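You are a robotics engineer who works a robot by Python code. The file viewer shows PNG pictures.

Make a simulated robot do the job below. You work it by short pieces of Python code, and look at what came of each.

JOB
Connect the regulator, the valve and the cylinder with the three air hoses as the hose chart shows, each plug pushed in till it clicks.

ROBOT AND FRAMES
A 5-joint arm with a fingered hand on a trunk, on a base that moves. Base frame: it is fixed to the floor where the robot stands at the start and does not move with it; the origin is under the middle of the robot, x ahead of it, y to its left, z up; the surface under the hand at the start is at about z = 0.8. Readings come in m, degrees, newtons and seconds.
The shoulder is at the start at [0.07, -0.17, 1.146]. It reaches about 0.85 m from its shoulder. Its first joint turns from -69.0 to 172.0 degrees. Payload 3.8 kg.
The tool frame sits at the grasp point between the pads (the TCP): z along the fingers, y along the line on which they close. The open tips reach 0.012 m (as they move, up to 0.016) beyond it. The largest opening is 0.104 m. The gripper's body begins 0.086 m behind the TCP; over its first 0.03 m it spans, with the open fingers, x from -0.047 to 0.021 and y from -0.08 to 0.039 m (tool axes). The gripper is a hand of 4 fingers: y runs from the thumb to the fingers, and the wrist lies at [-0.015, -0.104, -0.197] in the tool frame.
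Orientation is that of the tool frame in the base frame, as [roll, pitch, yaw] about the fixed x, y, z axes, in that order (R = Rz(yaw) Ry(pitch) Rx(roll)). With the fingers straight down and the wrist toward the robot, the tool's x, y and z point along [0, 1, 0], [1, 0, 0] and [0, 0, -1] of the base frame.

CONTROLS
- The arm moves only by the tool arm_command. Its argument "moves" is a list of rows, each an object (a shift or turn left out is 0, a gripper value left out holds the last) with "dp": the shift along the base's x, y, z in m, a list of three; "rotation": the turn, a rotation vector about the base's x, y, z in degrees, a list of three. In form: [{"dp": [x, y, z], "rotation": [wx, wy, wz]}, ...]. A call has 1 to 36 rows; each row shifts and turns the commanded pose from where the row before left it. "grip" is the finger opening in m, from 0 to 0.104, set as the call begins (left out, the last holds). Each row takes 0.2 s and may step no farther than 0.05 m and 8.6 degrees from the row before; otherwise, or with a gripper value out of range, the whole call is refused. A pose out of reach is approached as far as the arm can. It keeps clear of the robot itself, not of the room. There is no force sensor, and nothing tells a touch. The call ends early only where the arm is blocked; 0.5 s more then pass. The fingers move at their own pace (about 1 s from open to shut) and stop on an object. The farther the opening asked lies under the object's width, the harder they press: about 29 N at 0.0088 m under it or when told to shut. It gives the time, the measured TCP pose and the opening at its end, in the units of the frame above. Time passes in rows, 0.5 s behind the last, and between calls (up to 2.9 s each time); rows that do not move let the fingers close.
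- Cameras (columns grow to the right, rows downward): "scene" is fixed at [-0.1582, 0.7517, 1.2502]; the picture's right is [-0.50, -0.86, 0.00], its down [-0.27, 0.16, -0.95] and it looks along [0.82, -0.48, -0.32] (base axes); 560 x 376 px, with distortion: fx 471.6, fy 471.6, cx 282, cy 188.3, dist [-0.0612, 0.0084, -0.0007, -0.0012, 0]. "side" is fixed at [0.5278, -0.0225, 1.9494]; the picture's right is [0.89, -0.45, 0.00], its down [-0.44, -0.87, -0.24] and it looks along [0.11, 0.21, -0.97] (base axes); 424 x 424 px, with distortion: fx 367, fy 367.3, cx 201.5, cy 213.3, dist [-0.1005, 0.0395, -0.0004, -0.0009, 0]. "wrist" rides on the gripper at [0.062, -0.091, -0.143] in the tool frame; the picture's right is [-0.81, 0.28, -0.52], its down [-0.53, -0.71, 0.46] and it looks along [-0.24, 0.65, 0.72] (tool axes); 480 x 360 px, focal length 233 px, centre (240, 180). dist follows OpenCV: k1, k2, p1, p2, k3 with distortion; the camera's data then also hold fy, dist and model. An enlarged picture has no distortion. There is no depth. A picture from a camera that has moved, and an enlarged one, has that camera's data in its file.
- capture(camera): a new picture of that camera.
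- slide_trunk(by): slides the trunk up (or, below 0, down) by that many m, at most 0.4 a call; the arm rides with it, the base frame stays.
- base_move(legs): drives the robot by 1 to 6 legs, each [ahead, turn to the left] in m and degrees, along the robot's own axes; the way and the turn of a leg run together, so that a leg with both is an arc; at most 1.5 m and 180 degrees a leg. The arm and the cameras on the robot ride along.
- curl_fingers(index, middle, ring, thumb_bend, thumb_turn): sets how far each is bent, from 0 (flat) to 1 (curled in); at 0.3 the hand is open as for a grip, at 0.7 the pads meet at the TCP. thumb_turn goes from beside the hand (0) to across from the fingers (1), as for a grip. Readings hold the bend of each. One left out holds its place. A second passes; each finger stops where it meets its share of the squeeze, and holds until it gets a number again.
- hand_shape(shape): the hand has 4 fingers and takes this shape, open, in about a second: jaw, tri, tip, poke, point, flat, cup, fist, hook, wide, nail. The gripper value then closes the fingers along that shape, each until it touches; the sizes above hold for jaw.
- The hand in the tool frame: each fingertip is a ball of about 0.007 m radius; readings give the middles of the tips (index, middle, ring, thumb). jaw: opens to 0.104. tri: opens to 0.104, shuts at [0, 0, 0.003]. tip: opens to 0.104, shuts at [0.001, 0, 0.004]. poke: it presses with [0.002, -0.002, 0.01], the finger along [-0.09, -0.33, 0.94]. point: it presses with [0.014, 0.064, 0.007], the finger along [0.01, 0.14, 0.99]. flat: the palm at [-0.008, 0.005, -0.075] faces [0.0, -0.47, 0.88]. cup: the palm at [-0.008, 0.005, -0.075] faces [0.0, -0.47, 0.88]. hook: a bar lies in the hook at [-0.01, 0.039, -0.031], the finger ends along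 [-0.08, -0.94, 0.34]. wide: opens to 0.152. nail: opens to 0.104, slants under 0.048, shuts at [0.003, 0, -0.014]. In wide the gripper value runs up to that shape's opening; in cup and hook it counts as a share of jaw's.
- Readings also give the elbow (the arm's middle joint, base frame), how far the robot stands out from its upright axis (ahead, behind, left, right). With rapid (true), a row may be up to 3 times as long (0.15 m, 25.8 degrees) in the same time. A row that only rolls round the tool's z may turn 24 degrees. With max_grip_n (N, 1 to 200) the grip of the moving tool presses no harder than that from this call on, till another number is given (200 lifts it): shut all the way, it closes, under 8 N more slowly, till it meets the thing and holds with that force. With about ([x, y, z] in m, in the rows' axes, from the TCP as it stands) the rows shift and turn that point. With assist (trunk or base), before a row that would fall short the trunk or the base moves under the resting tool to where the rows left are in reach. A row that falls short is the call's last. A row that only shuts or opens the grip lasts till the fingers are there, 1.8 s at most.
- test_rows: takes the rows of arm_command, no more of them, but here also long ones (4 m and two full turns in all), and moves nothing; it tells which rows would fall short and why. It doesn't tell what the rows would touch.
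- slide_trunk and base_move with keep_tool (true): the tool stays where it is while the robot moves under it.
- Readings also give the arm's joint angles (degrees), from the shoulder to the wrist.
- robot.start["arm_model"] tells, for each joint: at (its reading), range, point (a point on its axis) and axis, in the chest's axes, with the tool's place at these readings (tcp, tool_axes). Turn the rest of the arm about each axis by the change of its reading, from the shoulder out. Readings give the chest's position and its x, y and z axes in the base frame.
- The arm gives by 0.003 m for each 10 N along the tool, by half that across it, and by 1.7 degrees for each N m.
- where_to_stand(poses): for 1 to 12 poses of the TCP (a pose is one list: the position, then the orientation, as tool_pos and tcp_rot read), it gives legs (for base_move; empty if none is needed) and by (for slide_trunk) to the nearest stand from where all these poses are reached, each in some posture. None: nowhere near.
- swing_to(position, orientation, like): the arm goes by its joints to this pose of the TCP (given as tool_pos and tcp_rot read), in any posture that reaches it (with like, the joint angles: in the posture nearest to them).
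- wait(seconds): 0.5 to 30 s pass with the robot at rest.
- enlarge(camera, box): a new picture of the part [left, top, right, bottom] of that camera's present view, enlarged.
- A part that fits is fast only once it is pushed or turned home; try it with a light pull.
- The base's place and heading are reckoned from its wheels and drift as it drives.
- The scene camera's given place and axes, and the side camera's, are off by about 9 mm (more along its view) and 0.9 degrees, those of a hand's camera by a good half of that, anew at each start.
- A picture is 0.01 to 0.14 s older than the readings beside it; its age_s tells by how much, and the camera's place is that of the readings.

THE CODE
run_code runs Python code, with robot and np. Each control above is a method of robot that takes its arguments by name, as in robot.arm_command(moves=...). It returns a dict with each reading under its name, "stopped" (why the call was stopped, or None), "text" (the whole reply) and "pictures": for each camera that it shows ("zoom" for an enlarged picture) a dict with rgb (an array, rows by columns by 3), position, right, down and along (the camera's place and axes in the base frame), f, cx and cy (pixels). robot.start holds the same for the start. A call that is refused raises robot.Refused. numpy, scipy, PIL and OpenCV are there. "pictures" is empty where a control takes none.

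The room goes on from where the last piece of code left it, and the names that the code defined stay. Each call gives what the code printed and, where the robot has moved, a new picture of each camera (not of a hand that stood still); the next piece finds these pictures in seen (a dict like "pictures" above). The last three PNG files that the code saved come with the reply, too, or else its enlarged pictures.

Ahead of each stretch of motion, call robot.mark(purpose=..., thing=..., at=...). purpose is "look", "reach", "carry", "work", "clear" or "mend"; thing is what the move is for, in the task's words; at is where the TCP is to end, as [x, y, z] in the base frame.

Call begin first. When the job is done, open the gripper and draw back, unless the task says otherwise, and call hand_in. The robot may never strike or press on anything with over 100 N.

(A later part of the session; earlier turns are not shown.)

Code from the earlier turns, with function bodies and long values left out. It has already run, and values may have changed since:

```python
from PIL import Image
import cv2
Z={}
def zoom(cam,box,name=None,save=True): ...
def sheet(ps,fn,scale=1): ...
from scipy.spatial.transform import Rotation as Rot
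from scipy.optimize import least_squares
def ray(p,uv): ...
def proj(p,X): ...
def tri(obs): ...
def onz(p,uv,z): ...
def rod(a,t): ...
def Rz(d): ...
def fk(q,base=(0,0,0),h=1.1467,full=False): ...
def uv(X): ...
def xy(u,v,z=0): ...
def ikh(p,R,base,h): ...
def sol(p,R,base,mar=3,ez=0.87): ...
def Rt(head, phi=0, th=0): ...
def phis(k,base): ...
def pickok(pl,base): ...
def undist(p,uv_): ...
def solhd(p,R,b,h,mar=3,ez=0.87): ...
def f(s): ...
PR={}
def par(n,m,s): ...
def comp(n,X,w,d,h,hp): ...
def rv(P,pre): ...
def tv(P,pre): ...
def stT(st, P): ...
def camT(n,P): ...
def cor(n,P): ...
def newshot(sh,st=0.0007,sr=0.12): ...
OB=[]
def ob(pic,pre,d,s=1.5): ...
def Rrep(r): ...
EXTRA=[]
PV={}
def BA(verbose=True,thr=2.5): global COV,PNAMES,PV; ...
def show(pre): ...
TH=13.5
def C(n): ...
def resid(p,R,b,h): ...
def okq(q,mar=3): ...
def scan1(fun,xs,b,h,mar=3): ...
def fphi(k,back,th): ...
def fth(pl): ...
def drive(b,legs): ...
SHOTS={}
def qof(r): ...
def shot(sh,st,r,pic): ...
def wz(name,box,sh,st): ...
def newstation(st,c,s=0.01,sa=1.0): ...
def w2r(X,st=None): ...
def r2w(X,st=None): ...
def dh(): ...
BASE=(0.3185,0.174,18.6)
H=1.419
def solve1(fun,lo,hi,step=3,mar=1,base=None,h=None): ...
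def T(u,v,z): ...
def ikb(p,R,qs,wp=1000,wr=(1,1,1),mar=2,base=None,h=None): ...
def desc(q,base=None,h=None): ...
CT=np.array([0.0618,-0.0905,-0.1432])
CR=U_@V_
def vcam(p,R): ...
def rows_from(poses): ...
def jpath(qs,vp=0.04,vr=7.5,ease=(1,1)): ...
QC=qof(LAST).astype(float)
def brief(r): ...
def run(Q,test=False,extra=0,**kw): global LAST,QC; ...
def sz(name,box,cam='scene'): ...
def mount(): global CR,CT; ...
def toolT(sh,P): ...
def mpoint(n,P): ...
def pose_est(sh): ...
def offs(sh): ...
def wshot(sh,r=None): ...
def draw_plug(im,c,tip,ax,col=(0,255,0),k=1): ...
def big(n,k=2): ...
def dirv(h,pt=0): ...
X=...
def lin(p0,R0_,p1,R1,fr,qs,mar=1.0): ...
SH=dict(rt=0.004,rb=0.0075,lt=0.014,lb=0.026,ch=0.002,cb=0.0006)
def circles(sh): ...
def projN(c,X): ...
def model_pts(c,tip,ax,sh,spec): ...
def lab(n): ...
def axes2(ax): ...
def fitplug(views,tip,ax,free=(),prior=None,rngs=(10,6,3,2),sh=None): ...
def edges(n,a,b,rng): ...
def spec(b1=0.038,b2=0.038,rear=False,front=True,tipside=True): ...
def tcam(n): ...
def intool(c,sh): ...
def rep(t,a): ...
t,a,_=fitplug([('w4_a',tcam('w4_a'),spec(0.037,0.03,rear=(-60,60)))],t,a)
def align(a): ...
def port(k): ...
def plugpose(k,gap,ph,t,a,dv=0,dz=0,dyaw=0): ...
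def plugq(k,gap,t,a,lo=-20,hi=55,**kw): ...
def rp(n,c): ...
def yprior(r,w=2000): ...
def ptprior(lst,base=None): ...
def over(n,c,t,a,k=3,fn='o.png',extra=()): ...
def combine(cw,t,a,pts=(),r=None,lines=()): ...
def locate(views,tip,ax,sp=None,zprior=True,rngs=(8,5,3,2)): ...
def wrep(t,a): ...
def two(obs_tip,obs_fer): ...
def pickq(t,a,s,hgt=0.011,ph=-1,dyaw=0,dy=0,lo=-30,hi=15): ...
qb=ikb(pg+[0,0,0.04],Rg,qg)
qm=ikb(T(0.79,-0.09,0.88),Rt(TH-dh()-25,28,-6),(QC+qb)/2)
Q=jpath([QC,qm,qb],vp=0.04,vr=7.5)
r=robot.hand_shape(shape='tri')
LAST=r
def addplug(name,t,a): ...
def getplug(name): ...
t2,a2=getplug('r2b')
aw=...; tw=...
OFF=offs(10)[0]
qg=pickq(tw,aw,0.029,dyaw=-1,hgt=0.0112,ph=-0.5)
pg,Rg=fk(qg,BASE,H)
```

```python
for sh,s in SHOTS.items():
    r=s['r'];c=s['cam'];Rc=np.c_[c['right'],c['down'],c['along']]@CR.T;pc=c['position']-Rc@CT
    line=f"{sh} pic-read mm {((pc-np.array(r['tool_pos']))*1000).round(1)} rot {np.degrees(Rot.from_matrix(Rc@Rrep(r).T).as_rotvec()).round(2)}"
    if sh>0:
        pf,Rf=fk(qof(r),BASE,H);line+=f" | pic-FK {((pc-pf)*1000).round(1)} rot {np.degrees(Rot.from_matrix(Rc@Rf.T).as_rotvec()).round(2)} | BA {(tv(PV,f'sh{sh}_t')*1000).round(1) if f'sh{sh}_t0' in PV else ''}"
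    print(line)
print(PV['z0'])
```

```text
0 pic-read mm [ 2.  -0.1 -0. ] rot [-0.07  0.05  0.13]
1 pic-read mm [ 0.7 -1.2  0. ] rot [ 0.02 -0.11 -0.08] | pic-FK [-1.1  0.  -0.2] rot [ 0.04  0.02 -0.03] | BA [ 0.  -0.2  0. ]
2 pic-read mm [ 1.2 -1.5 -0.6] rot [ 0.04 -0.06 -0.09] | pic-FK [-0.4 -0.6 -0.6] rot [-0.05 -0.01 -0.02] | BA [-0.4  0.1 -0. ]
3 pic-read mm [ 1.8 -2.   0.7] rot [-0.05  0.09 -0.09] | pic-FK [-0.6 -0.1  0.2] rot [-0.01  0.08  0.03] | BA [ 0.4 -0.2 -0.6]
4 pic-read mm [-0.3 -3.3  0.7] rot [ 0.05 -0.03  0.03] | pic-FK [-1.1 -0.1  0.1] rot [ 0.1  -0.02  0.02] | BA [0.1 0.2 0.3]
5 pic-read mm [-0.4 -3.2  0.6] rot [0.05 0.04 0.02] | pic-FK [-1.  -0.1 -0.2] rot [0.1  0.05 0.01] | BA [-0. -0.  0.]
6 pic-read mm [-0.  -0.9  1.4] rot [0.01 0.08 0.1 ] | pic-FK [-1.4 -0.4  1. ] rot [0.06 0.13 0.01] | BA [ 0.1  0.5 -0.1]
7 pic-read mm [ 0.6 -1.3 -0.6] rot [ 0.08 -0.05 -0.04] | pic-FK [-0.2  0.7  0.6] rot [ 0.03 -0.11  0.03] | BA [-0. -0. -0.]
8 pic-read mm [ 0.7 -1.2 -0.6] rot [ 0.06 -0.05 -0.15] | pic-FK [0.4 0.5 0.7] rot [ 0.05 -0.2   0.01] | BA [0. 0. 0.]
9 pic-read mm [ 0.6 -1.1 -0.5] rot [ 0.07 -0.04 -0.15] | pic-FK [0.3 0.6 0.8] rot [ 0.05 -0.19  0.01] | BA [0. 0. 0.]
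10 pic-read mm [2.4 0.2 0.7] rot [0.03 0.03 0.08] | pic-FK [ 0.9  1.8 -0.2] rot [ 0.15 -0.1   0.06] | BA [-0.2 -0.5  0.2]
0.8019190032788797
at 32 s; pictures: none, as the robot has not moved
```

```python
OFF=np.array([0.0017,0.0005,0.002])
tw=tw.copy();aw=np.r_[aw[:2],0]/np.linalg.norm(aw[:2])
qg=pickq(tw,aw,0.029,dyaw=-0.5,hgt=0.0112,ph=-0.5);pg,Rg=fk(qg,BASE,H);print(desc(qg))
Q=[QC]+[ikb(pg+[0,0,dz],Rg,qg,mar=1.5) for dz in (0.037,0.031,0.024,0.017,0.010,0.004,0.001,0)]
r=run(Q,grip=0.028,max_grip_n=12);wshot(11)
wz('w11_a',[180,170,300,260],11,1);sz('s11_a',[355,190,415,230])
```

```text
q [  -1.8   18.8   78.2 -109.5  153.6] uvz [ 0.6545 -0.2454  0.8112] head -61.9 th -3.4 phi -0.5
t 33.7 stopped None pos [0.6918, -0.0907, 0.8127] rot [179.6, -3.5, -49.2] open 0.0283 q [  -1.7   18.9   78.2 -109.6  153.8] chest [0.3178, 0.1754, 1.4192] [-0.872, 0.068]
   tips [[0.0075, 0.0215, 0.0035], [-0.0095, 0.0198, 0.003], [-0.0248, -0.0065, -0.0555], [0.0011, -0.0212, 0.0031]] [0.59, 0.61, 0.95, 0.6, 1.0]
   aim [ 0.6933 -0.0927  0.8112] q [  -1.8   18.8   78.2 -109.5  153.6] err mm [-1.5  2.   1.5] rot err [-0.  -0.1 -0.3]
at 34 s; pictures: scene, wrist, side, 093_zoom.png, 094_zoom.png
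```

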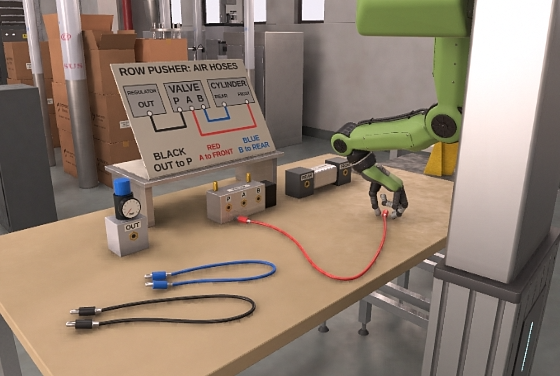

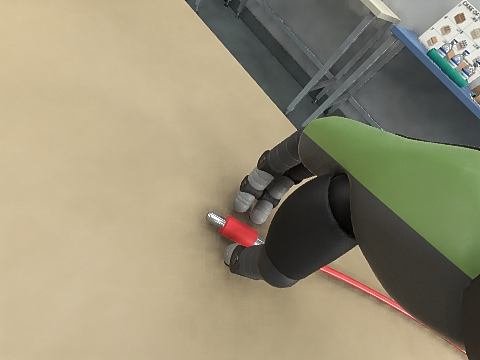

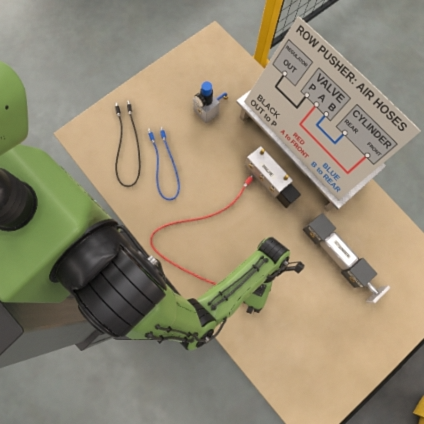

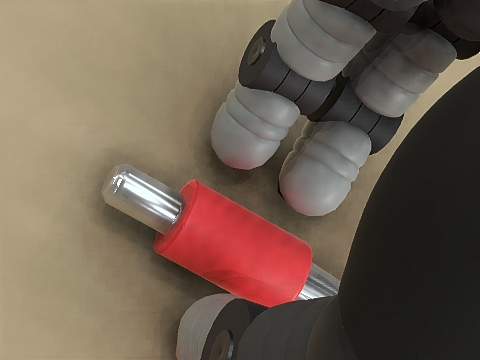

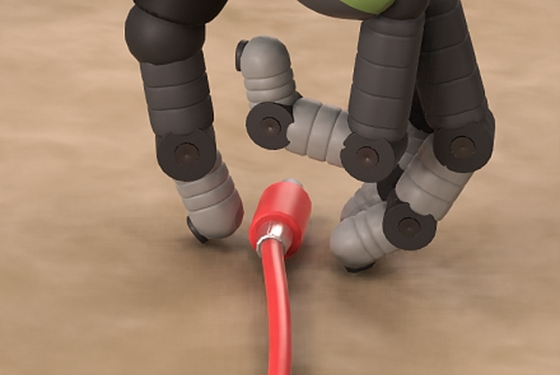

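```python
p_,R_=toolT(11,PV);t=R_.T@(tw-p_);a=R_.T@aw;rep(t,a)
t,a,_=fitplug([('w11_a',tcam('w11_a'),spec(0.037,0.03,rear=(-60,60)))],t,a,prior=lambda t,a,s:[(((p_+R_@(t-a*0.027))[2])-PV['z0']-0.0075)*3000,(R_@a)[2]*300]);rep(t,a)
print('body rear at x=',(t-a*0.04)[0])
```

```text
Traceback (most recent call last):
  File "code47", line 1, in <module>
    p_,R_=toolT(11,PV);t=R_.T@(tw-p_);a=R_.T@aw;rep(t,a)
          ~~~~~^^^^^^^
  File "code25", line 10, in toolT
    o=o+tv(P,f'sh{sh}_t');R=rv(P,f'sh{sh}_r')@R
        ~~^^^^^^^^^^^^^^^
  File "code16", line 28, in tv
    def tv(P,pre): return np.array([P[pre+str(i)] for i in range(3)])
                                    ~^^^^^^^^^^^^
KeyError: 'sh11_t0'
at 34 s; pictures: none, as the robot has not moved
```

```python
def par(n,m,s):
    PR[n]=(m,s);PV.setdefault(n,m)
for n in PR: PV.setdefault(n,PR[n][0])
p_,R_=toolT(11,PV);t=R_.T@(tw-p_);a=R_.T@aw;rep(t,a)
t,a,_=fitplug([('w11_a',tcam('w11_a'),spec(0.037,0.03,rear=(-60,60)))],t,a,prior=lambda t,a,s:[(((p_+R_@(t-a*0.027))[2])-PV['z0']-0.0075)*3000,(R_@a)[2]*300]);rep(t,a)
print('body rear at x=',(t-a*0.04)[0])
```

```text
tip in tool mm [30.53 -2.88  5.01] axis [ 0.9982 -0.0106  0.0604] yaw -0.6 pitch(z) 3.5 at x=0: [ 0.   -2.56  3.16]
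median res px 0.23
tip in tool mm [29.75 -1.11  6.17] axis [0.9981 0.0077 0.0606] yaw 0.4 pitch(z) 3.5 at x=0: [ 0.   -1.34  4.37]
body rear at x= -0.010175334607150036
at 34 s; pictures: fit.png
```

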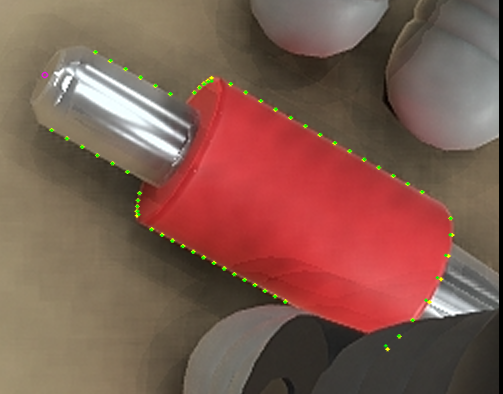

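```python
pg2=pg+Rg@np.array([0.0011,-0.0005,0]);q=ikb(pg2,Rg,QC)
r=run([QC,q],extra=2,grip=0.0,max_grip_n=12);wshot(12)
wz('w12_a',[190,185,280,252.5],12,1);sz('s12_a',[355,190,415,230])
```

```text
t 34.8 stopped None pos [0.6917, -0.091, 0.812] rot [179.6, -3.5, -49.2] open 0.01 q [  -1.6   18.9   78.2 -109.8  153.8] chest [0.3177, 0.1762, 1.419] [-0.872, 0.068]
   tips [[0.0088, 0.0106, 0.004], [-0.0095, 0.0113, 0.004], [-0.0248, -0.0065, -0.0555], [0.0001, -0.0164, 0.003]] [0.67, 0.67, 0.95, 0.65, 1.0]
   aim [ 0.6944 -0.0932  0.8112] q [  -1.6   18.9   78.  -109.5  153.6] err mm [-2.7  2.2  0.8] rot err [-0.  -0.1 -0.3]
at 35 s; pictures: scene, wrist, side, 098_zoom.png, 099_zoom.png
```

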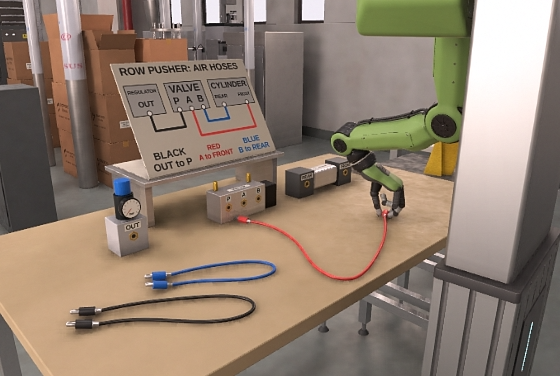

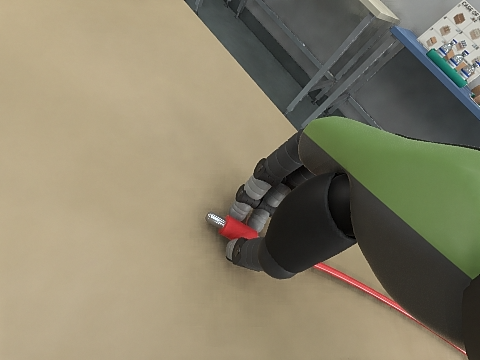

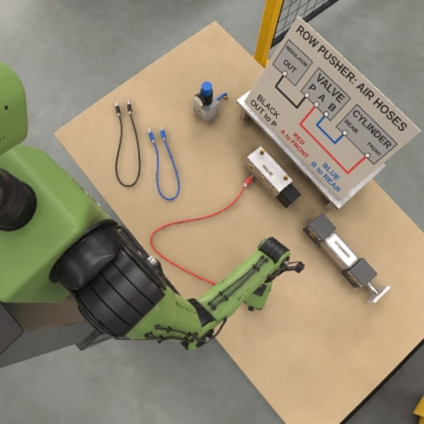

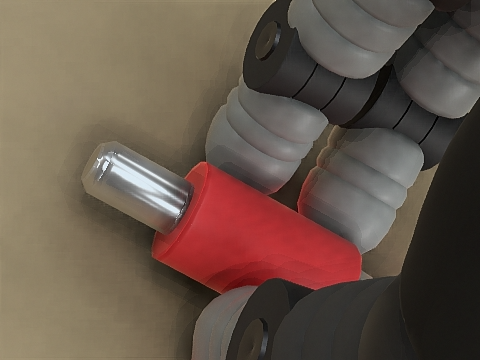

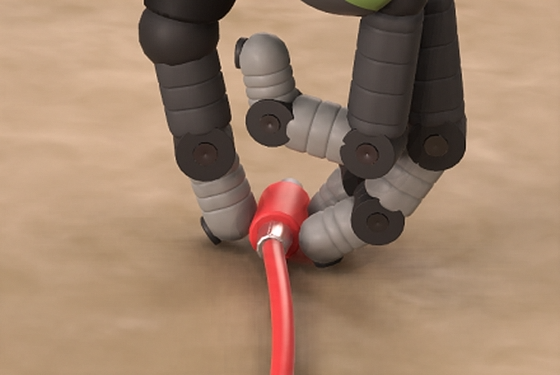

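```python
def yprior(r,w=1500):
    ft=np.array(r['fingertips']);m=(ft[0]+ft[1])/4+ft[3]/2
    def f(t,a,s):
        c=t+a*((m-t)@a);return [(c[1]-m[1]-0.0003)*w,(c[2]-m[2]-0.0005)*w*0.5,(a[2]-0.06)*30]
    return f
t,a,_=fitplug([('w12_a',tcam('w12_a'),spec(0.025,0.025,rear=(30,70)))],t,a,prior=yprior(LAST));rep(t,a)
TIP,AXP=t,a
for g in (0.06,0.005,-0.018):
    q=plugq('FRONT',g,TIP,AXP);c=vcam(*fk(q,BASE,H));print(g,desc(q),uv(c['position']),[rp(n,c) for n in('cyl:F:port','cyl:F:tfl','cyl:F:tfr','cyl:R:port')])
pc,Rc=fk(QC,BASE,H)
q1=ikb(pc+[0.003,-0.003,0.025],Rc,QC);q3=plugq('FRONT',0.06,TIP,AXP,dz=0.001)
q2=ikb(T(0.735,-0.33,0.855),Rt(TH-dh()-35,6,-4),(q1+q3)/2)
Q=jpath([QC,q1,q2,q3],vp=0.025,vr=6.5)
for q in Q: print(desc(q))
robot.mark(purpose='carry',thing='red hose plug to cylinder port FRONT',at=[float(v) for v in fk(plugq('FRONT',0.005,TIP,AXP),BASE,H)[0]])
r=run(Q);wshot(13)
wz('w13_p',[190,185,280,252.5],13,1);sz('s13_a',[320,155,380,195])
```

```text
median res px 0.23
tip in tool mm [29.35 -0.56  7.9 ] axis [0.9968 0.0111 0.0792] yaw 0.6 pitch(z) 4.5 at x=0: [ 0.   -0.89  5.57]
0.06 q [  8.3  33.3  62.4 -68.3  92.3] uvz [ 0.8166 -0.393   0.8441] head 0.4 th -4.6 phi 4.1 [ 0.8636 -0.3213  0.9981] [[128.0, 166.0], [94.0, 177.0], [159.0, 107.0], [-314.0, 687.0]]
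0.005 q [ 23.6  31.   42.4 -61.6  85.2] uvz [ 0.8717 -0.3933  0.844 ] head 0.1 th -4.6 phi 8.2 [ 0.9185 -0.3331  1.0032] [[197.0, 205.0], [188.0, 233.0], [230.0, 152.0], [-45.0, 656.0]]
-0.018 q [ 34.5  30.3  25.2 -54.3  80.6] uvz [ 0.8947 -0.3937  0.8439] head -0.2 th -4.6 phi 11.2 [ 0.9415 -0.3421  1.0066] [[223.0, 220.0], [221.0, 256.0], [258.0, 170.0], [34.0, 633.0]]
q [  -1.6   18.9   78.  -109.5  153.6] uvz [ 0.6554 -0.2461  0.8112] head -61.9 th -3.4 phi -0.5
q [  -2.4   19.2   80.5 -110.8  153.6] uvz [ 0.6559 -0.2462  0.8193] head -61.5 th -3.9 phi -0.3
q [  -3.7   20.1   85.  -113.   153.6] uvz [ 0.6576 -0.2488  0.835 ] head -60.7 th -5.0 phi 0.2
q [  -3.3   22.3   84.7 -111.6  150.9] uvz [ 0.667  -0.2688  0.841 ] head -58.1 th -5.9 phi 0.3
q [  -2.5   24.2   83.8 -109.   145.9] uvz [ 0.682  -0.286   0.8449] head -53.4 th -5.8 phi 1.1
q [  -1.6   26.    82.7 -105.8  140.1] uvz [ 0.6987 -0.3017  0.8485] head -47.8 th -5.4 phi 2.0
q [  -0.5   27.6   81.4 -102.3  134.1] uvz [ 0.7157 -0.3158  0.8519] head -41.9 th -5.1 phi 2.8
q [  0.5  29.   80.  -98.7 128.1] uvz [ 0.7323 -0.3279  0.8546] head -36.0 th -4.8 phi 3.6
q [  1.6  30.   78.1 -94.6 122.2] uvz [ 0.7485 -0.3389  0.8557] head -30.1 th -4.7 phi 4.2
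q [  2.8  31.   75.8 -90.1 116.3] uvz [ 0.7638 -0.3506  0.8558] head -24.1 th -4.7 phi 4.6
q [  4.1  31.9  73.  -85.2 110.4] uvz [ 0.7783 -0.3626  0.8549] head -18.0 th -4.6 phi 4.7
q [  5.4  32.6  69.8 -80.  104.5] uvz [ 0.7918 -0.374   0.8528] head -12.0 th -4.6 phi 4.6
q [  6.7  33.1  66.4 -74.5  98.5] uvz [ 0.8043 -0.3843  0.8497] head -5.9 th -4.6 phi 4.4
q [  7.7  33.3  63.9 -70.5  94.4] uvz [ 0.8126 -0.3904  0.8468] head -1.7 th -4.6 phi 4.2
q [  8.2  33.4  62.7 -68.5  92.4] uvz [ 0.8166 -0.393   0.8451] head 0.4 th -4.6 phi 4.1
t 38.1 stopped None pos [0.8834, -0.2001, 0.8439] rot [-175.9, -4.4, 13.3] open 0.0085 q [  8.5  33.4  62.1 -68.5  92.1] chest [0.3173, 0.1752, 1.4187] [-0.872, 0.068]
   tips [[0.0084, 0.011, 0.0054], [-0.009, 0.011, 0.0022], [-0.0251, -0.0045, -0.0657], [0.0003, -0.0136, 0.0034]] [0.66, 0.67, 1.0, 0.66, 1.0]
   aim [ 0.8844 -0.2001  0.8451] q [  8.2  33.4  62.7 -68.5  92.4] err mm [-1.   0.  -1.2] rot err [-0.   0.2 -0.1]
at 38 s; pictures: scene, wrist, side, fit.png
```

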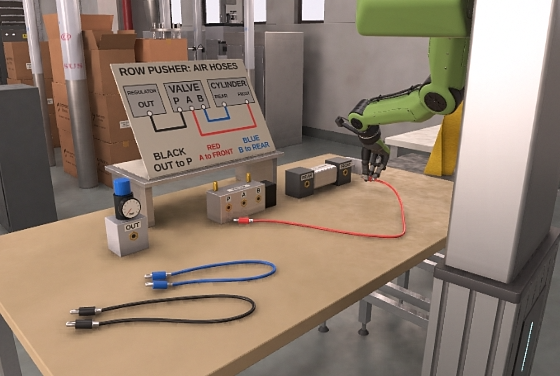

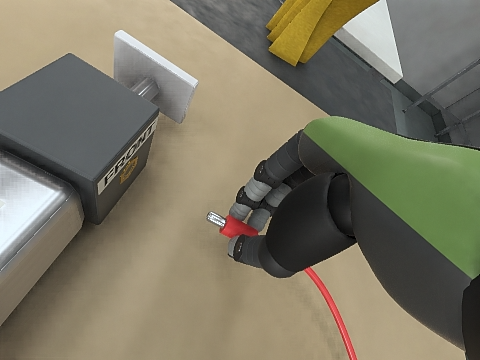

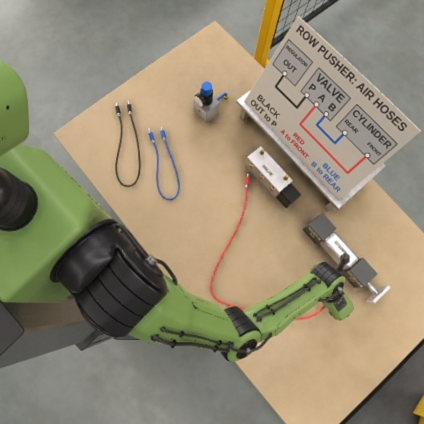

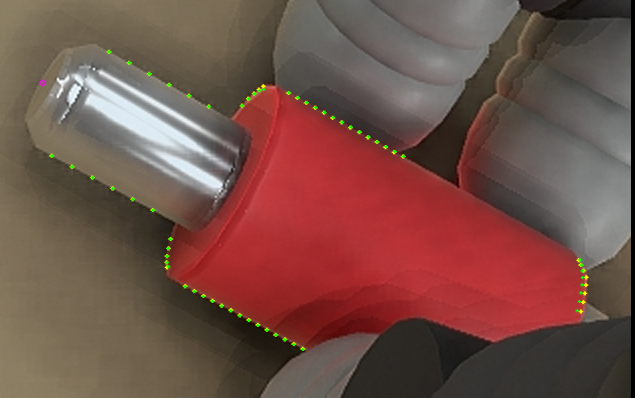

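```python
wz('w13_F',[75,105,195,235],13,1);sz('s13_a',[328,152,398,199])
sheet([Z['w13_p'],Z['w13_F']],'o1.png');Image.fromarray(big('s13_a')).save('o2.png');print(Z['w13_F']['rgb'].shape)
```

```text
(360, 480, 3)
at 38 s; pictures: o1.png, o2.png
```

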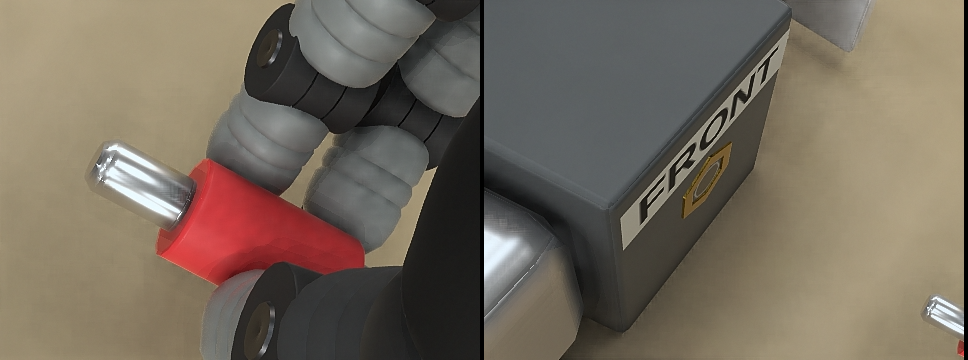

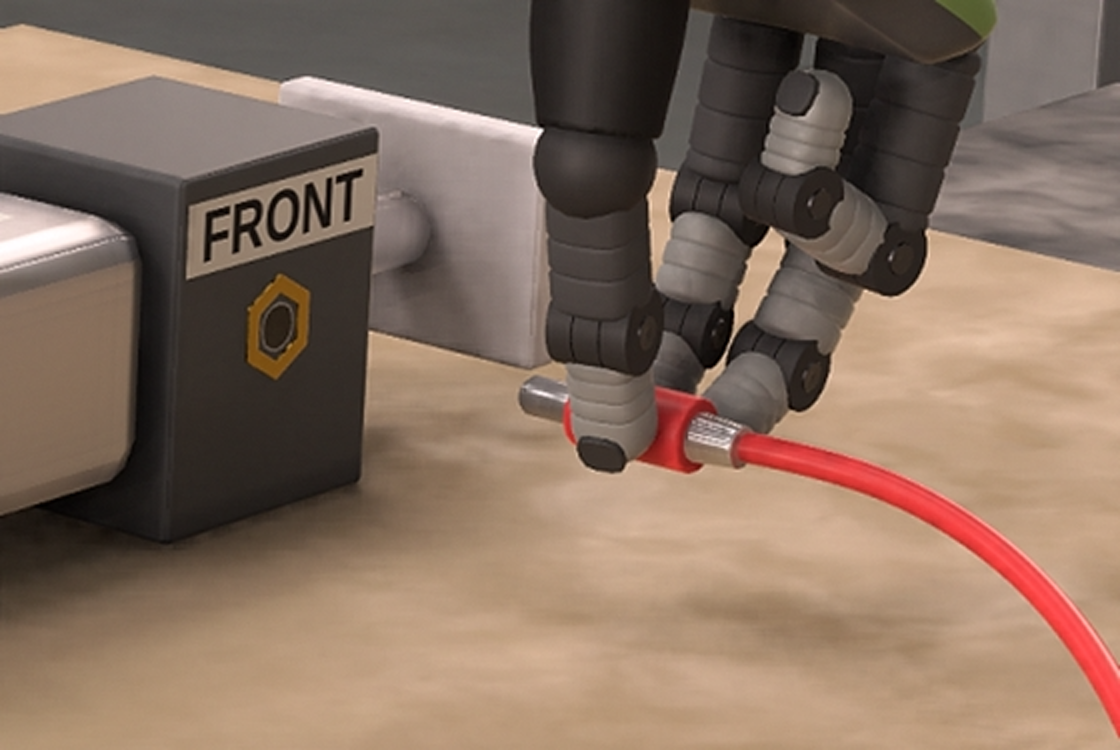

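```python
wz('w13_F2',[90,140,170,200],13,1)
ob('w13_F','cyl:F:',dict(port=(223,180)),1.5);ob('w13_F','cyl:F:',dict(tfl=(127,209),tfr=(309,4),bfl=(140,333),bfr=(270,166)),3)
ob('s13_a','cyl:F:',dict(port=(139,163)),1)
BA();print(offs(13));show(['cyl'])
cw=tcam('w13_p');t,a,_=fitplug([('w13_p',cw,spec(0.022,0.024,rear=(30,70)))],TIP,AXP,prior=yprior(LAST));rep(t,a)
cs=intool(C('s13_a'),13)
def combine(cw,t,a,pts=(),r=None):
    e1,e2=axes2(a);u0=proj(cw,t);u1=proj(cw,t-a*0.027);m=t-a*0.02;d0=np.linalg.norm(m-cw['position']);vw=(m-cw['position'])/d0
    tt=(u0-u1)/np.linalg.norm(u0-u1);nn=np.array([-tt[1],tt[0]]);uf=proj(cw,t-a*0.014)
    def un(x):
        b=a+e1*x[3]*0.02+e2*x[4]*0.02;return t+x[:3]*1e-3,b/np.linalg.norm(b)
    def res(x):
        T_,b=un(x);o=[(proj(cw,T_)-u0)@nn/1.0,(proj(cw,T_-b*0.027)-u1)@nn/0.7,(proj(cw,T_-b*0.014)-uf)@tt/1.0,(np.linalg.norm(T_-b*0.02-cw['position'])-d0)/0.0018,((b-a)@vw)/np.radians(4)]
        for c,s,px,sg in pts: o+=list((proj(c,T_-b*s)-np.array(px))/sg)
        if r is not None:
            ft=np.array(r['fingertips']);mm=(ft[0]+ft[1])/4+ft[3]/2;c=T_+b*((mm-T_)@b);o+=[(c[1]-mm[1]-0.0003)/0.001,(c[2]-mm[2]-0.0005)/0.002]
        return np.array(o)
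    o=least_squares(res,np.zeros(5));print('res',o.fun.round(1));return un(o.x)
t,a=combine(cw,t,a,[(cs,0.0005,(264,197),1.2),(cs,0.05,(371,224.5),1.2)],LAST);rep(t,a)
over('s13_a',cs,t,a,fn='o1.png')
im=big('w13_F2');cv2.drawMarker(im,tuple(((proj(C('w13_F2'),mpoint('cyl:F:port',PV))+.5)*2).astype(int).tolist()),(0,255,255),cv2.MARKER_CROSS,14,1);Image.fromarray(im).save('o2.png')
```

```text
cost 135.30037032091397 n 310
  outlier s_cyl cyl:F:tfl [5.253  0.4956]
  outlier w6_B val:tfr [6.8859 4.9802]
(array([-0.0004,  0.0005, -0.0012]), array([0.0243, 0.2634, 0.0232]))
cyl_x=0.9537(0.0013) cyl_y=-0.0814(0.0014) cyl_yaw=13.5590(0.2020) cyl_w=0.0627(0.0004) cyl_d=0.0588(0.0005) cyl_h=0.0738(0.0004) cyl_hp=0.0385(0.0004) cyl_p=0.0898(0.0002)
median res px 0.16
tip in tool mm [28.86  0.59  9.01] axis [0.9936 0.0176 0.112 ] yaw 1.0 pitch(z) 6.4 at x=0: [0.   0.08 5.75]
res [ 0.1  0.1 -0.2 -1.1 -0.6 -0.5  0.6 -0.4  0.1  0.3  0.1]
tip in tool mm [29.54 -0.83  6.56] axis [ 0.9972 -0.004   0.0743] yaw -0.2 pitch(z) 4.3 at x=0: [ 0.   -0.71  4.35]
overlay origin 216.66666666666666 151.66666666666666 scale 5.016722408026756
at 38 s; pictures: fit.png, o1.png, o2.png
```

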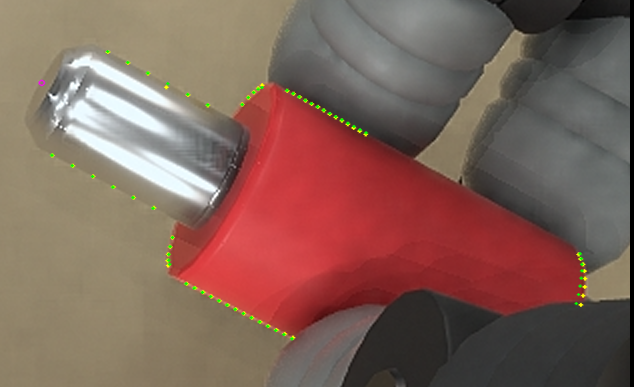

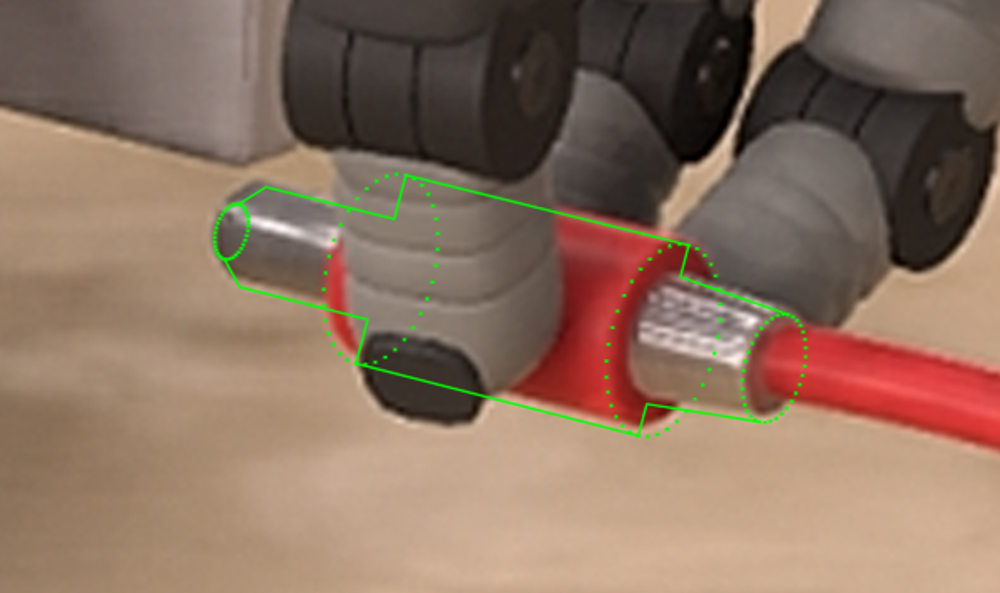

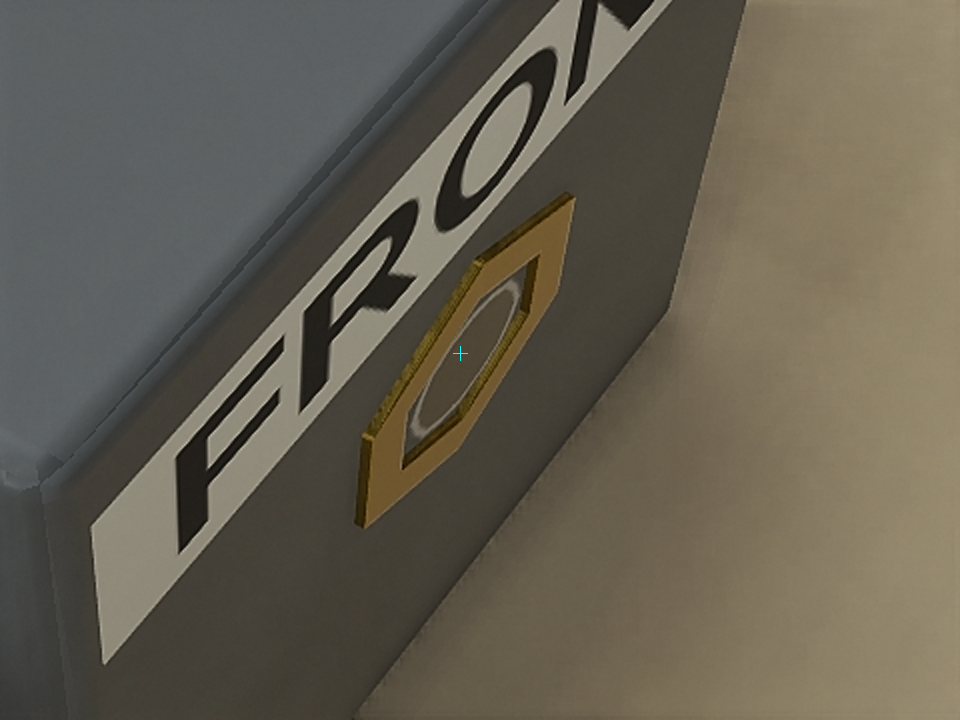

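```python
ob('w13_F2','cyl:F:',dict(port=(232.3,178.8)),0.8);BA(False);SH['rb']=0.00743
TIP,AXP=t,a;OFF=offs(13)[0];print(OFF)
Q=jpath([QC,plugq('FRONT',0.03,TIP,AXP),plugq('FRONT',0.003,TIP,AXP)],vp=0.018,vr=4)
r=run(Q);wshot(14)
wz('w14_p',[175,178,275,253],14,1);sz('s14_a',[322,155,382,195])
def check(sh,wn,sn,k,pts=None,b=(0.022,0.024),t0=None,a0=None):
    cw=tcam(wn);t,a,_=fitplug([(wn,cw,spec(*b,rear=(30,70)))],TIP if t0 is None else t0,AXP if a0 is None else a0,prior=yprior(LAST));rep(t,a)
    if pts: 
        cs=intool(C(sn),sh);t,a=combine(cw,t,a,[(cs,)+p for p in pts],LAST);rep(t,a)
    p_,R_=toolT(sh,PV);X,yw=port(k);d=Rz(-yw)@(p_+R_@t-X);aw=Rz(-yw)@R_@a
    print('tip rel. port (in, left, up) mm',(d*1000).round(1),'axis yaw %.1f pitch %.1f'%(np.degrees(np.arctan2(aw[1],aw[0])),np.degrees(np.arcsin(aw[2]))))
    Xt=R_.T@(X-p_);over(wn,cw,t,a,k=2,fn='o1.png',extra=[Xt])
    if sn: over(sn,intool(C(sn),sh),t,a,fn='o2.png',extra=[Xt])
    return t,a
t,a=check(14,'w14_p','s14_a','FRONT')
```

```text
[-0.0003  0.0005 -0.0012]
t 39.6 stopped None pos [0.9406, -0.1858, 0.8458] rot [-171.2, -3.9, 12.1] open 0.0087 q [ 25.9  30.9  39.4 -61.5  84.8] chest [0.3175, 0.1753, 1.4187] [-0.872, 0.068]
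   tips [[0.0091, 0.0101, 0.0042], [-0.009, 0.011, 0.0022], [-0.0251, -0.0045, -0.0657], [0.0003, -0.0136, 0.0034]] [0.67, 0.67, 1.0, 0.66, 1.0]
   aim [ 0.9417 -0.1878  0.8459] q [ 25.5  30.9  40.  -61.7  84.9] err mm [-1.1  2.  -0.1] rot err [-0.   0.3 -0. ]
median res px 0.21
tip in tool mm [29.25 -1.46  6.82] axis [ 0.9971 -0.0312  0.07  ] yaw -1.8 pitch(z) 4.0 at x=0: [ 0.   -0.54  4.77]
tip rel. port (in, left, up) mm [-3.5  2.3  0. ] axis yaw 1.5 pitch 0.4
overlay origin 23.0 40.0 scale 2.1881838074398248
overlay origin 164.66666666666666 111.33333333333333 scale 4.366812227074236
at 40 s; pictures: scene, wrist, side, fit.png, o1.png, o2.png
```

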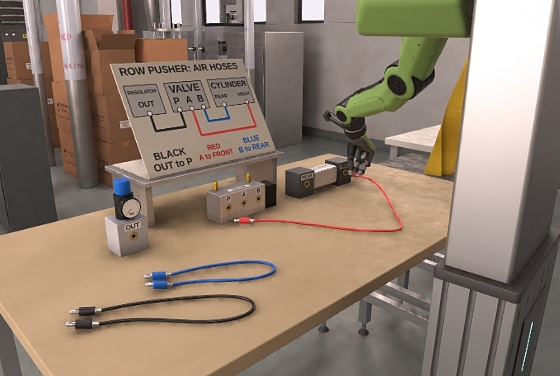

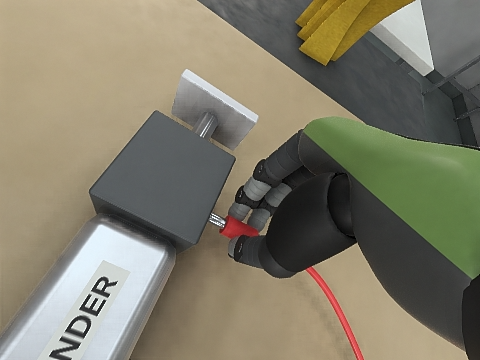

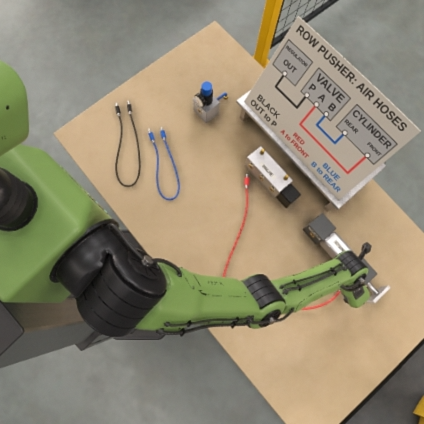

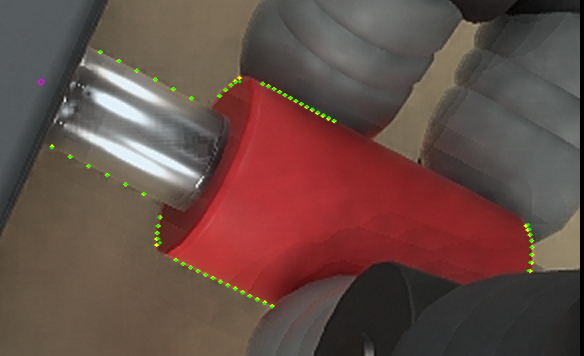

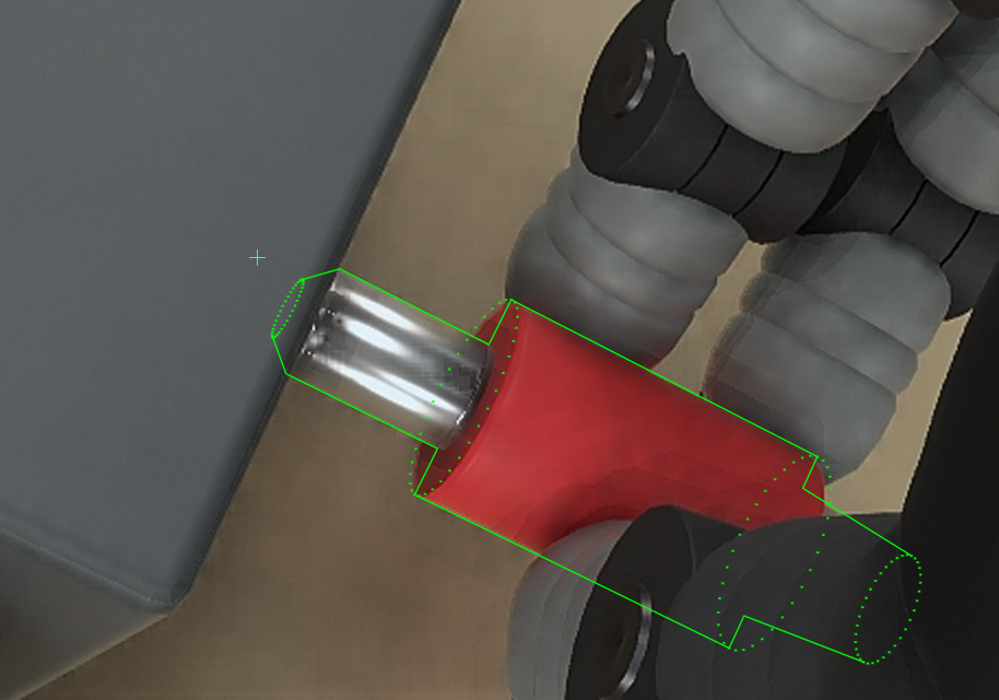

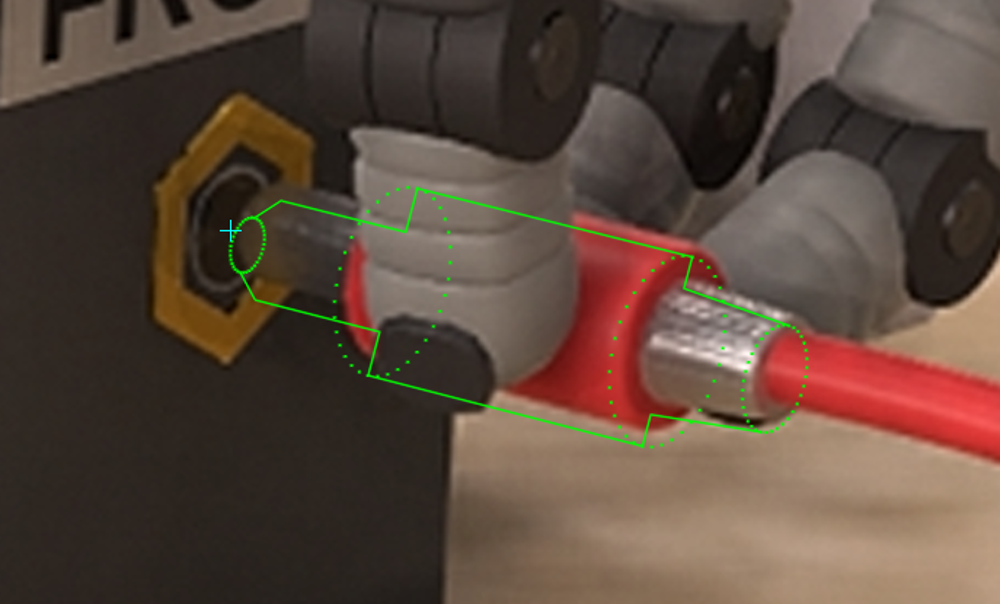

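```python
wz('w14_b',[70,100,270,255],14,1)
im=big('w14_b')
for k in('tfl','tfr','tbl','tbr'): 
    p=proj(C('w14_b'),mpoint('cyl:F:'+k,PV));print(k,p);cv2.drawMarker(im,tuple(((p+.5)*2).astype(int).tolist()),(0,255,255),cv2.MARKER_CROSS,14,1)
Image.fromarray(im).save('o1.png')
im=big('w13_F')
for k in('tfl','tfr','bfl','bfr'): 
    p=proj(C('w13_F'),mpoint('cyl:F:'+k,PV));print(k,p);cv2.drawMarker(im,tuple(((p+.5)*2).astype(int).tolist()),(0,255,255),cv2.MARKER_CROSS,14,1)
Image.fromarray(im).save('o2.png')
```

```text
tfl [307.2798 332.6383]
tfr [399.4066 131.989 ]
tbl [ 56.5511 207.8427]
tbr [213.0629  19.1672]
tfl [127.4035 211.8627]
tfr [313.6011   8.4295]
bfl [141.6961 335.1387]
bfr [273.1079 166.4756]
at 40 s; pictures: o1.png, o2.png
```

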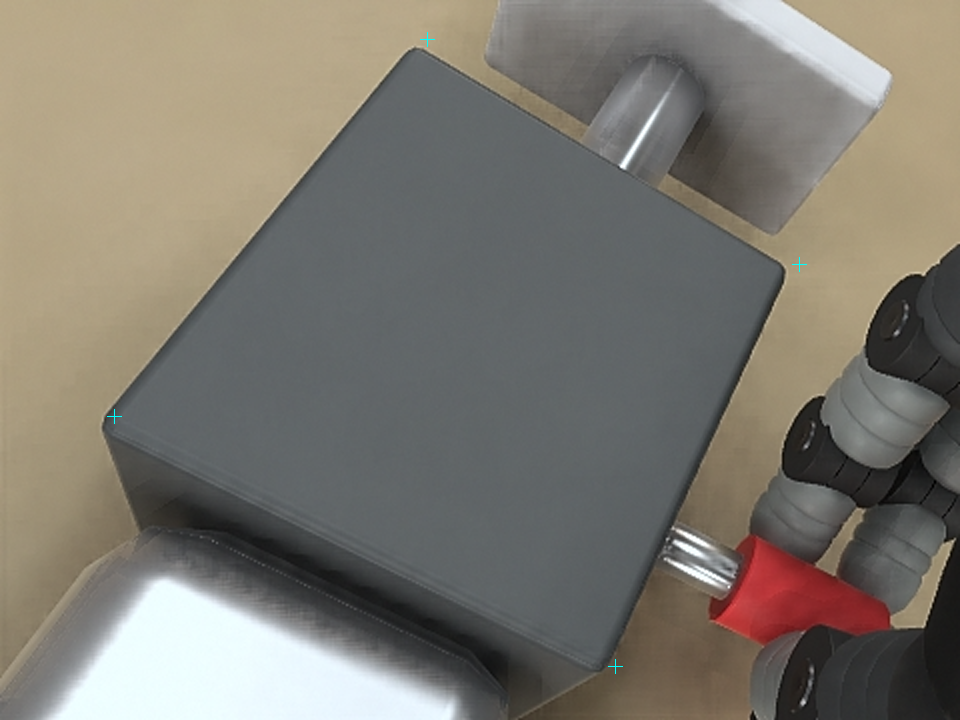

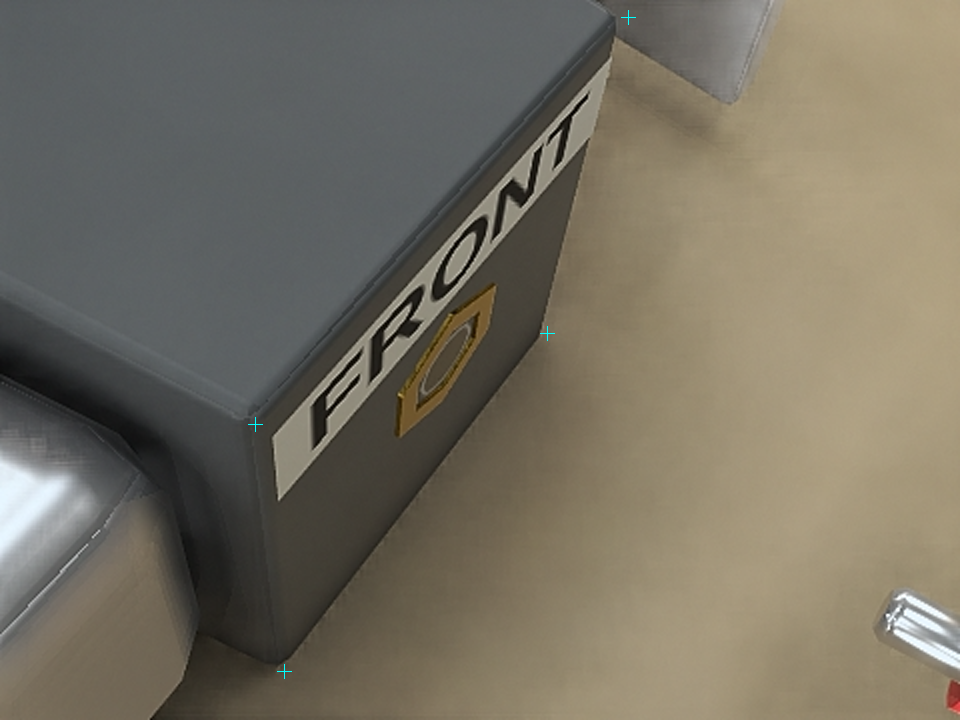

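```python
par('inset',0.0007,0.0004)
_mp2=mpoint
def mpoint(n,P):
    X=_mp2(n,P);s=n.split(':')
    if s[0] in('reg','val','cyl') and len(s[-1])==3 and s[-1].islower(): X=X+Rz(P[s[0]+'_yaw'])[:,0]*P['inset']
    return X
ob('w14_b','cyl:F:',dict(tfl=(302.5,334),tfr=(392.5,134),tbl=(52,214),tbr=(207,23)),1.5)
ob('s14_a','cyl:F:',dict(port=(164.67+231/4.367,111.33+231/4.367)),1)
BA();show(['sh14','inset']);print(offs(14))
t,a=check(14,'w14_p','s14_a','FRONT',pts=[(0.05,(164.67+780/4.367,111.33+367/4.367),1.2),(0.04,(164.67+675/4.367,111.33+338/4.367),1.5)])
```

```text
cost 106.04638114942449 n 322
sh14_t0=-0.0000(0.0005) sh14_r0=-0.0546(0.1132) sh14_t1=-0.0005(0.0005) sh14_r1=-0.0124(0.1142) sh14_t2=0.0005(0.0006) sh14_r2=-0.0755(0.1112)
inset=0.0010(0.0002)
(array([-0.001 ,  0.0016, -0.0004]), array([ 0.0824,  0.124 , -0.0778]))
median res px 0.23
tip in tool mm [29.34 -1.51  6.77] axis [ 0.9971 -0.0297  0.0706] yaw -1.7 pitch(z) 4.0 at x=0: [ 0.   -0.64  4.69]
res [ 0.  -0.1 -0.  -0.3 -0.2  0.2 -0.1 -0.2 -0.   0.4  0.3]
tip in tool mm [29.5  -1.85  6.18] axis [ 0.9976 -0.0351  0.0598] yaw -2.0 pitch(z) 3.4 at x=0: [ 0.   -0.81  4.41]
tip rel. port (in, left, up) mm [-3.4  1.6  1.2] axis yaw 1.4 pitch 1.0
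overlay origin 19.0 45.5 scale 2.1691973969631237
overlay origin 165.33333333333334 110.66666666666667 scale 4.341534008683068
at 40 s; pictures: fit.png, o1.png, o2.png
```

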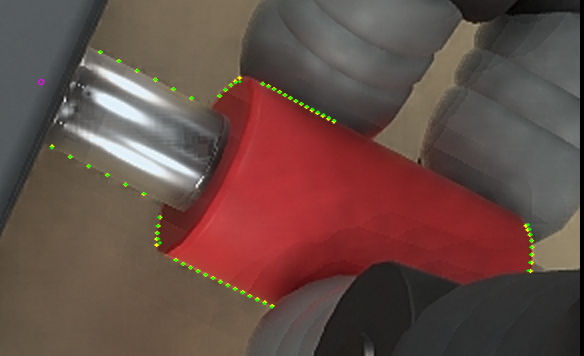

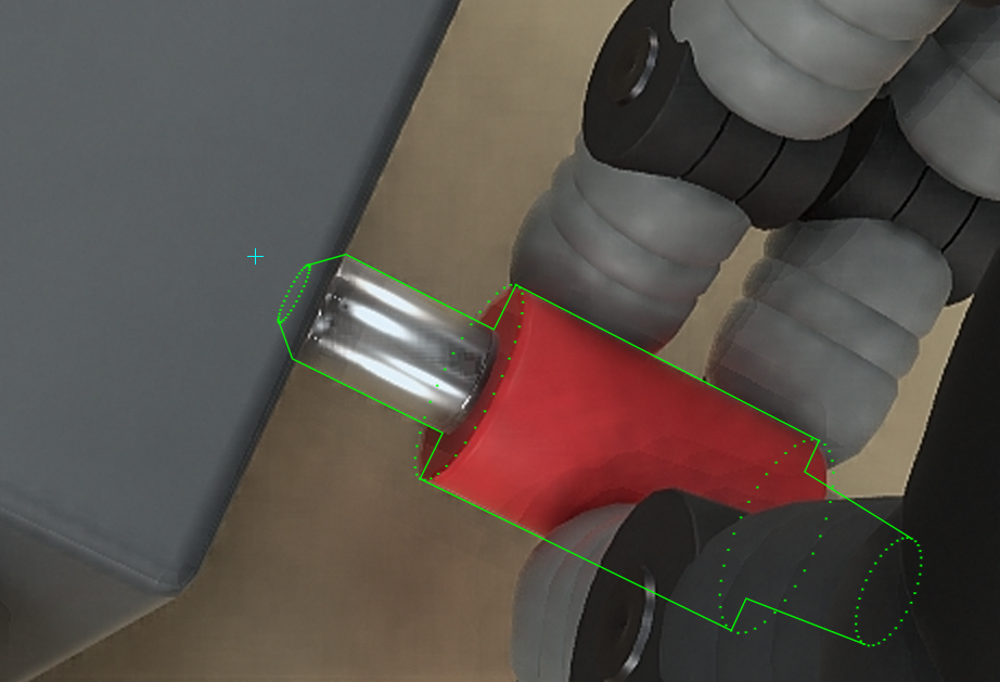

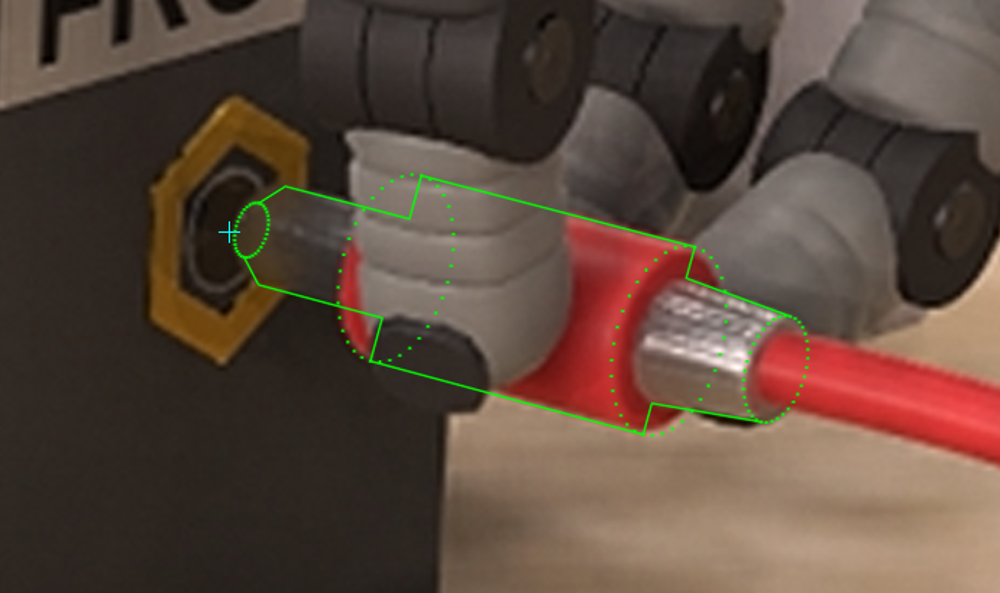

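```python
TIP,AXP=t,a;OFF=offs(14)[0]
Q=[QC]+[plugq('FRONT',g,TIP,AXP) for g in (0.0025,0.001,-0.002,-0.005,-0.008)]
for q in Q: print(desc(q))
robot.mark(purpose='work',thing='red hose plug into FRONT',at=[float(v) for v in fk(plugq('FRONT',-0.014,TIP,AXP),BASE,H)[0]])
r=run(Q);wshot(15)
wz('w15_p',[175,178,275,253],15,1);sz('s15_a',[322,155,382,195]);sheet([Z['w15_p'],Z['s15_a']],'o1.png',1.5)
p_,R_=toolT(15,PV);X,yw=port('FRONT');print(Rz(-yw)@(p_+R_@TIP-X)*1000)
```

```text
q [ 25.5  30.9  40.  -61.7  84.9] uvz [ 0.875  -0.3943  0.8459] head -1.0 th -4.2 phi 8.7
q [ 28.5  30.8  35.4 -61.4  84.4] uvz [ 0.8759 -0.3954  0.8452] head -2.5 th -3.0 phi 9.7
q [ 29.2  30.7  34.3 -60.9  84.1] uvz [ 0.8774 -0.3954  0.8452] head -2.5 th -3.0 phi 9.9
q [ 30.6  30.6  32.  -59.9  83.5] uvz [ 0.8804 -0.3955  0.8452] head -2.5 th -3.0 phi 10.4
q [ 32.3  30.6  29.2 -58.7  82.8] uvz [ 0.8834 -0.3956  0.8452] head -2.6 th -3.0 phi 10.9
q [ 34.4  30.5  25.7 -57.1  81.9] uvz [ 0.8864 -0.3958  0.8452] head -2.6 th -3.0 phi 11.5
Traceback (most recent call last):
  File "code56", line 4, in <module>
    robot.mark(purpose='work',thing='red hose plug into FRONT',at=[float(v) for v in fk(plugq('FRONT',-0.014,TIP,AXP),BASE,H)[0]])
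                                                                                     ~~^^^^^^^^^^^^^^^^^^^^^^^^^^^^^^^^^^^^^^
  File "code10", line 14, in fk
    Ri=rod(AX[i],np.radians(q[i]-q0[i])); t=t+R@(PT[i]-Ri@PT[i]); R=R@Ri
                            ~^^^
TypeError: 'NoneType' object is not subscriptable
at 40 s; pictures: none, as the robot has not moved
```

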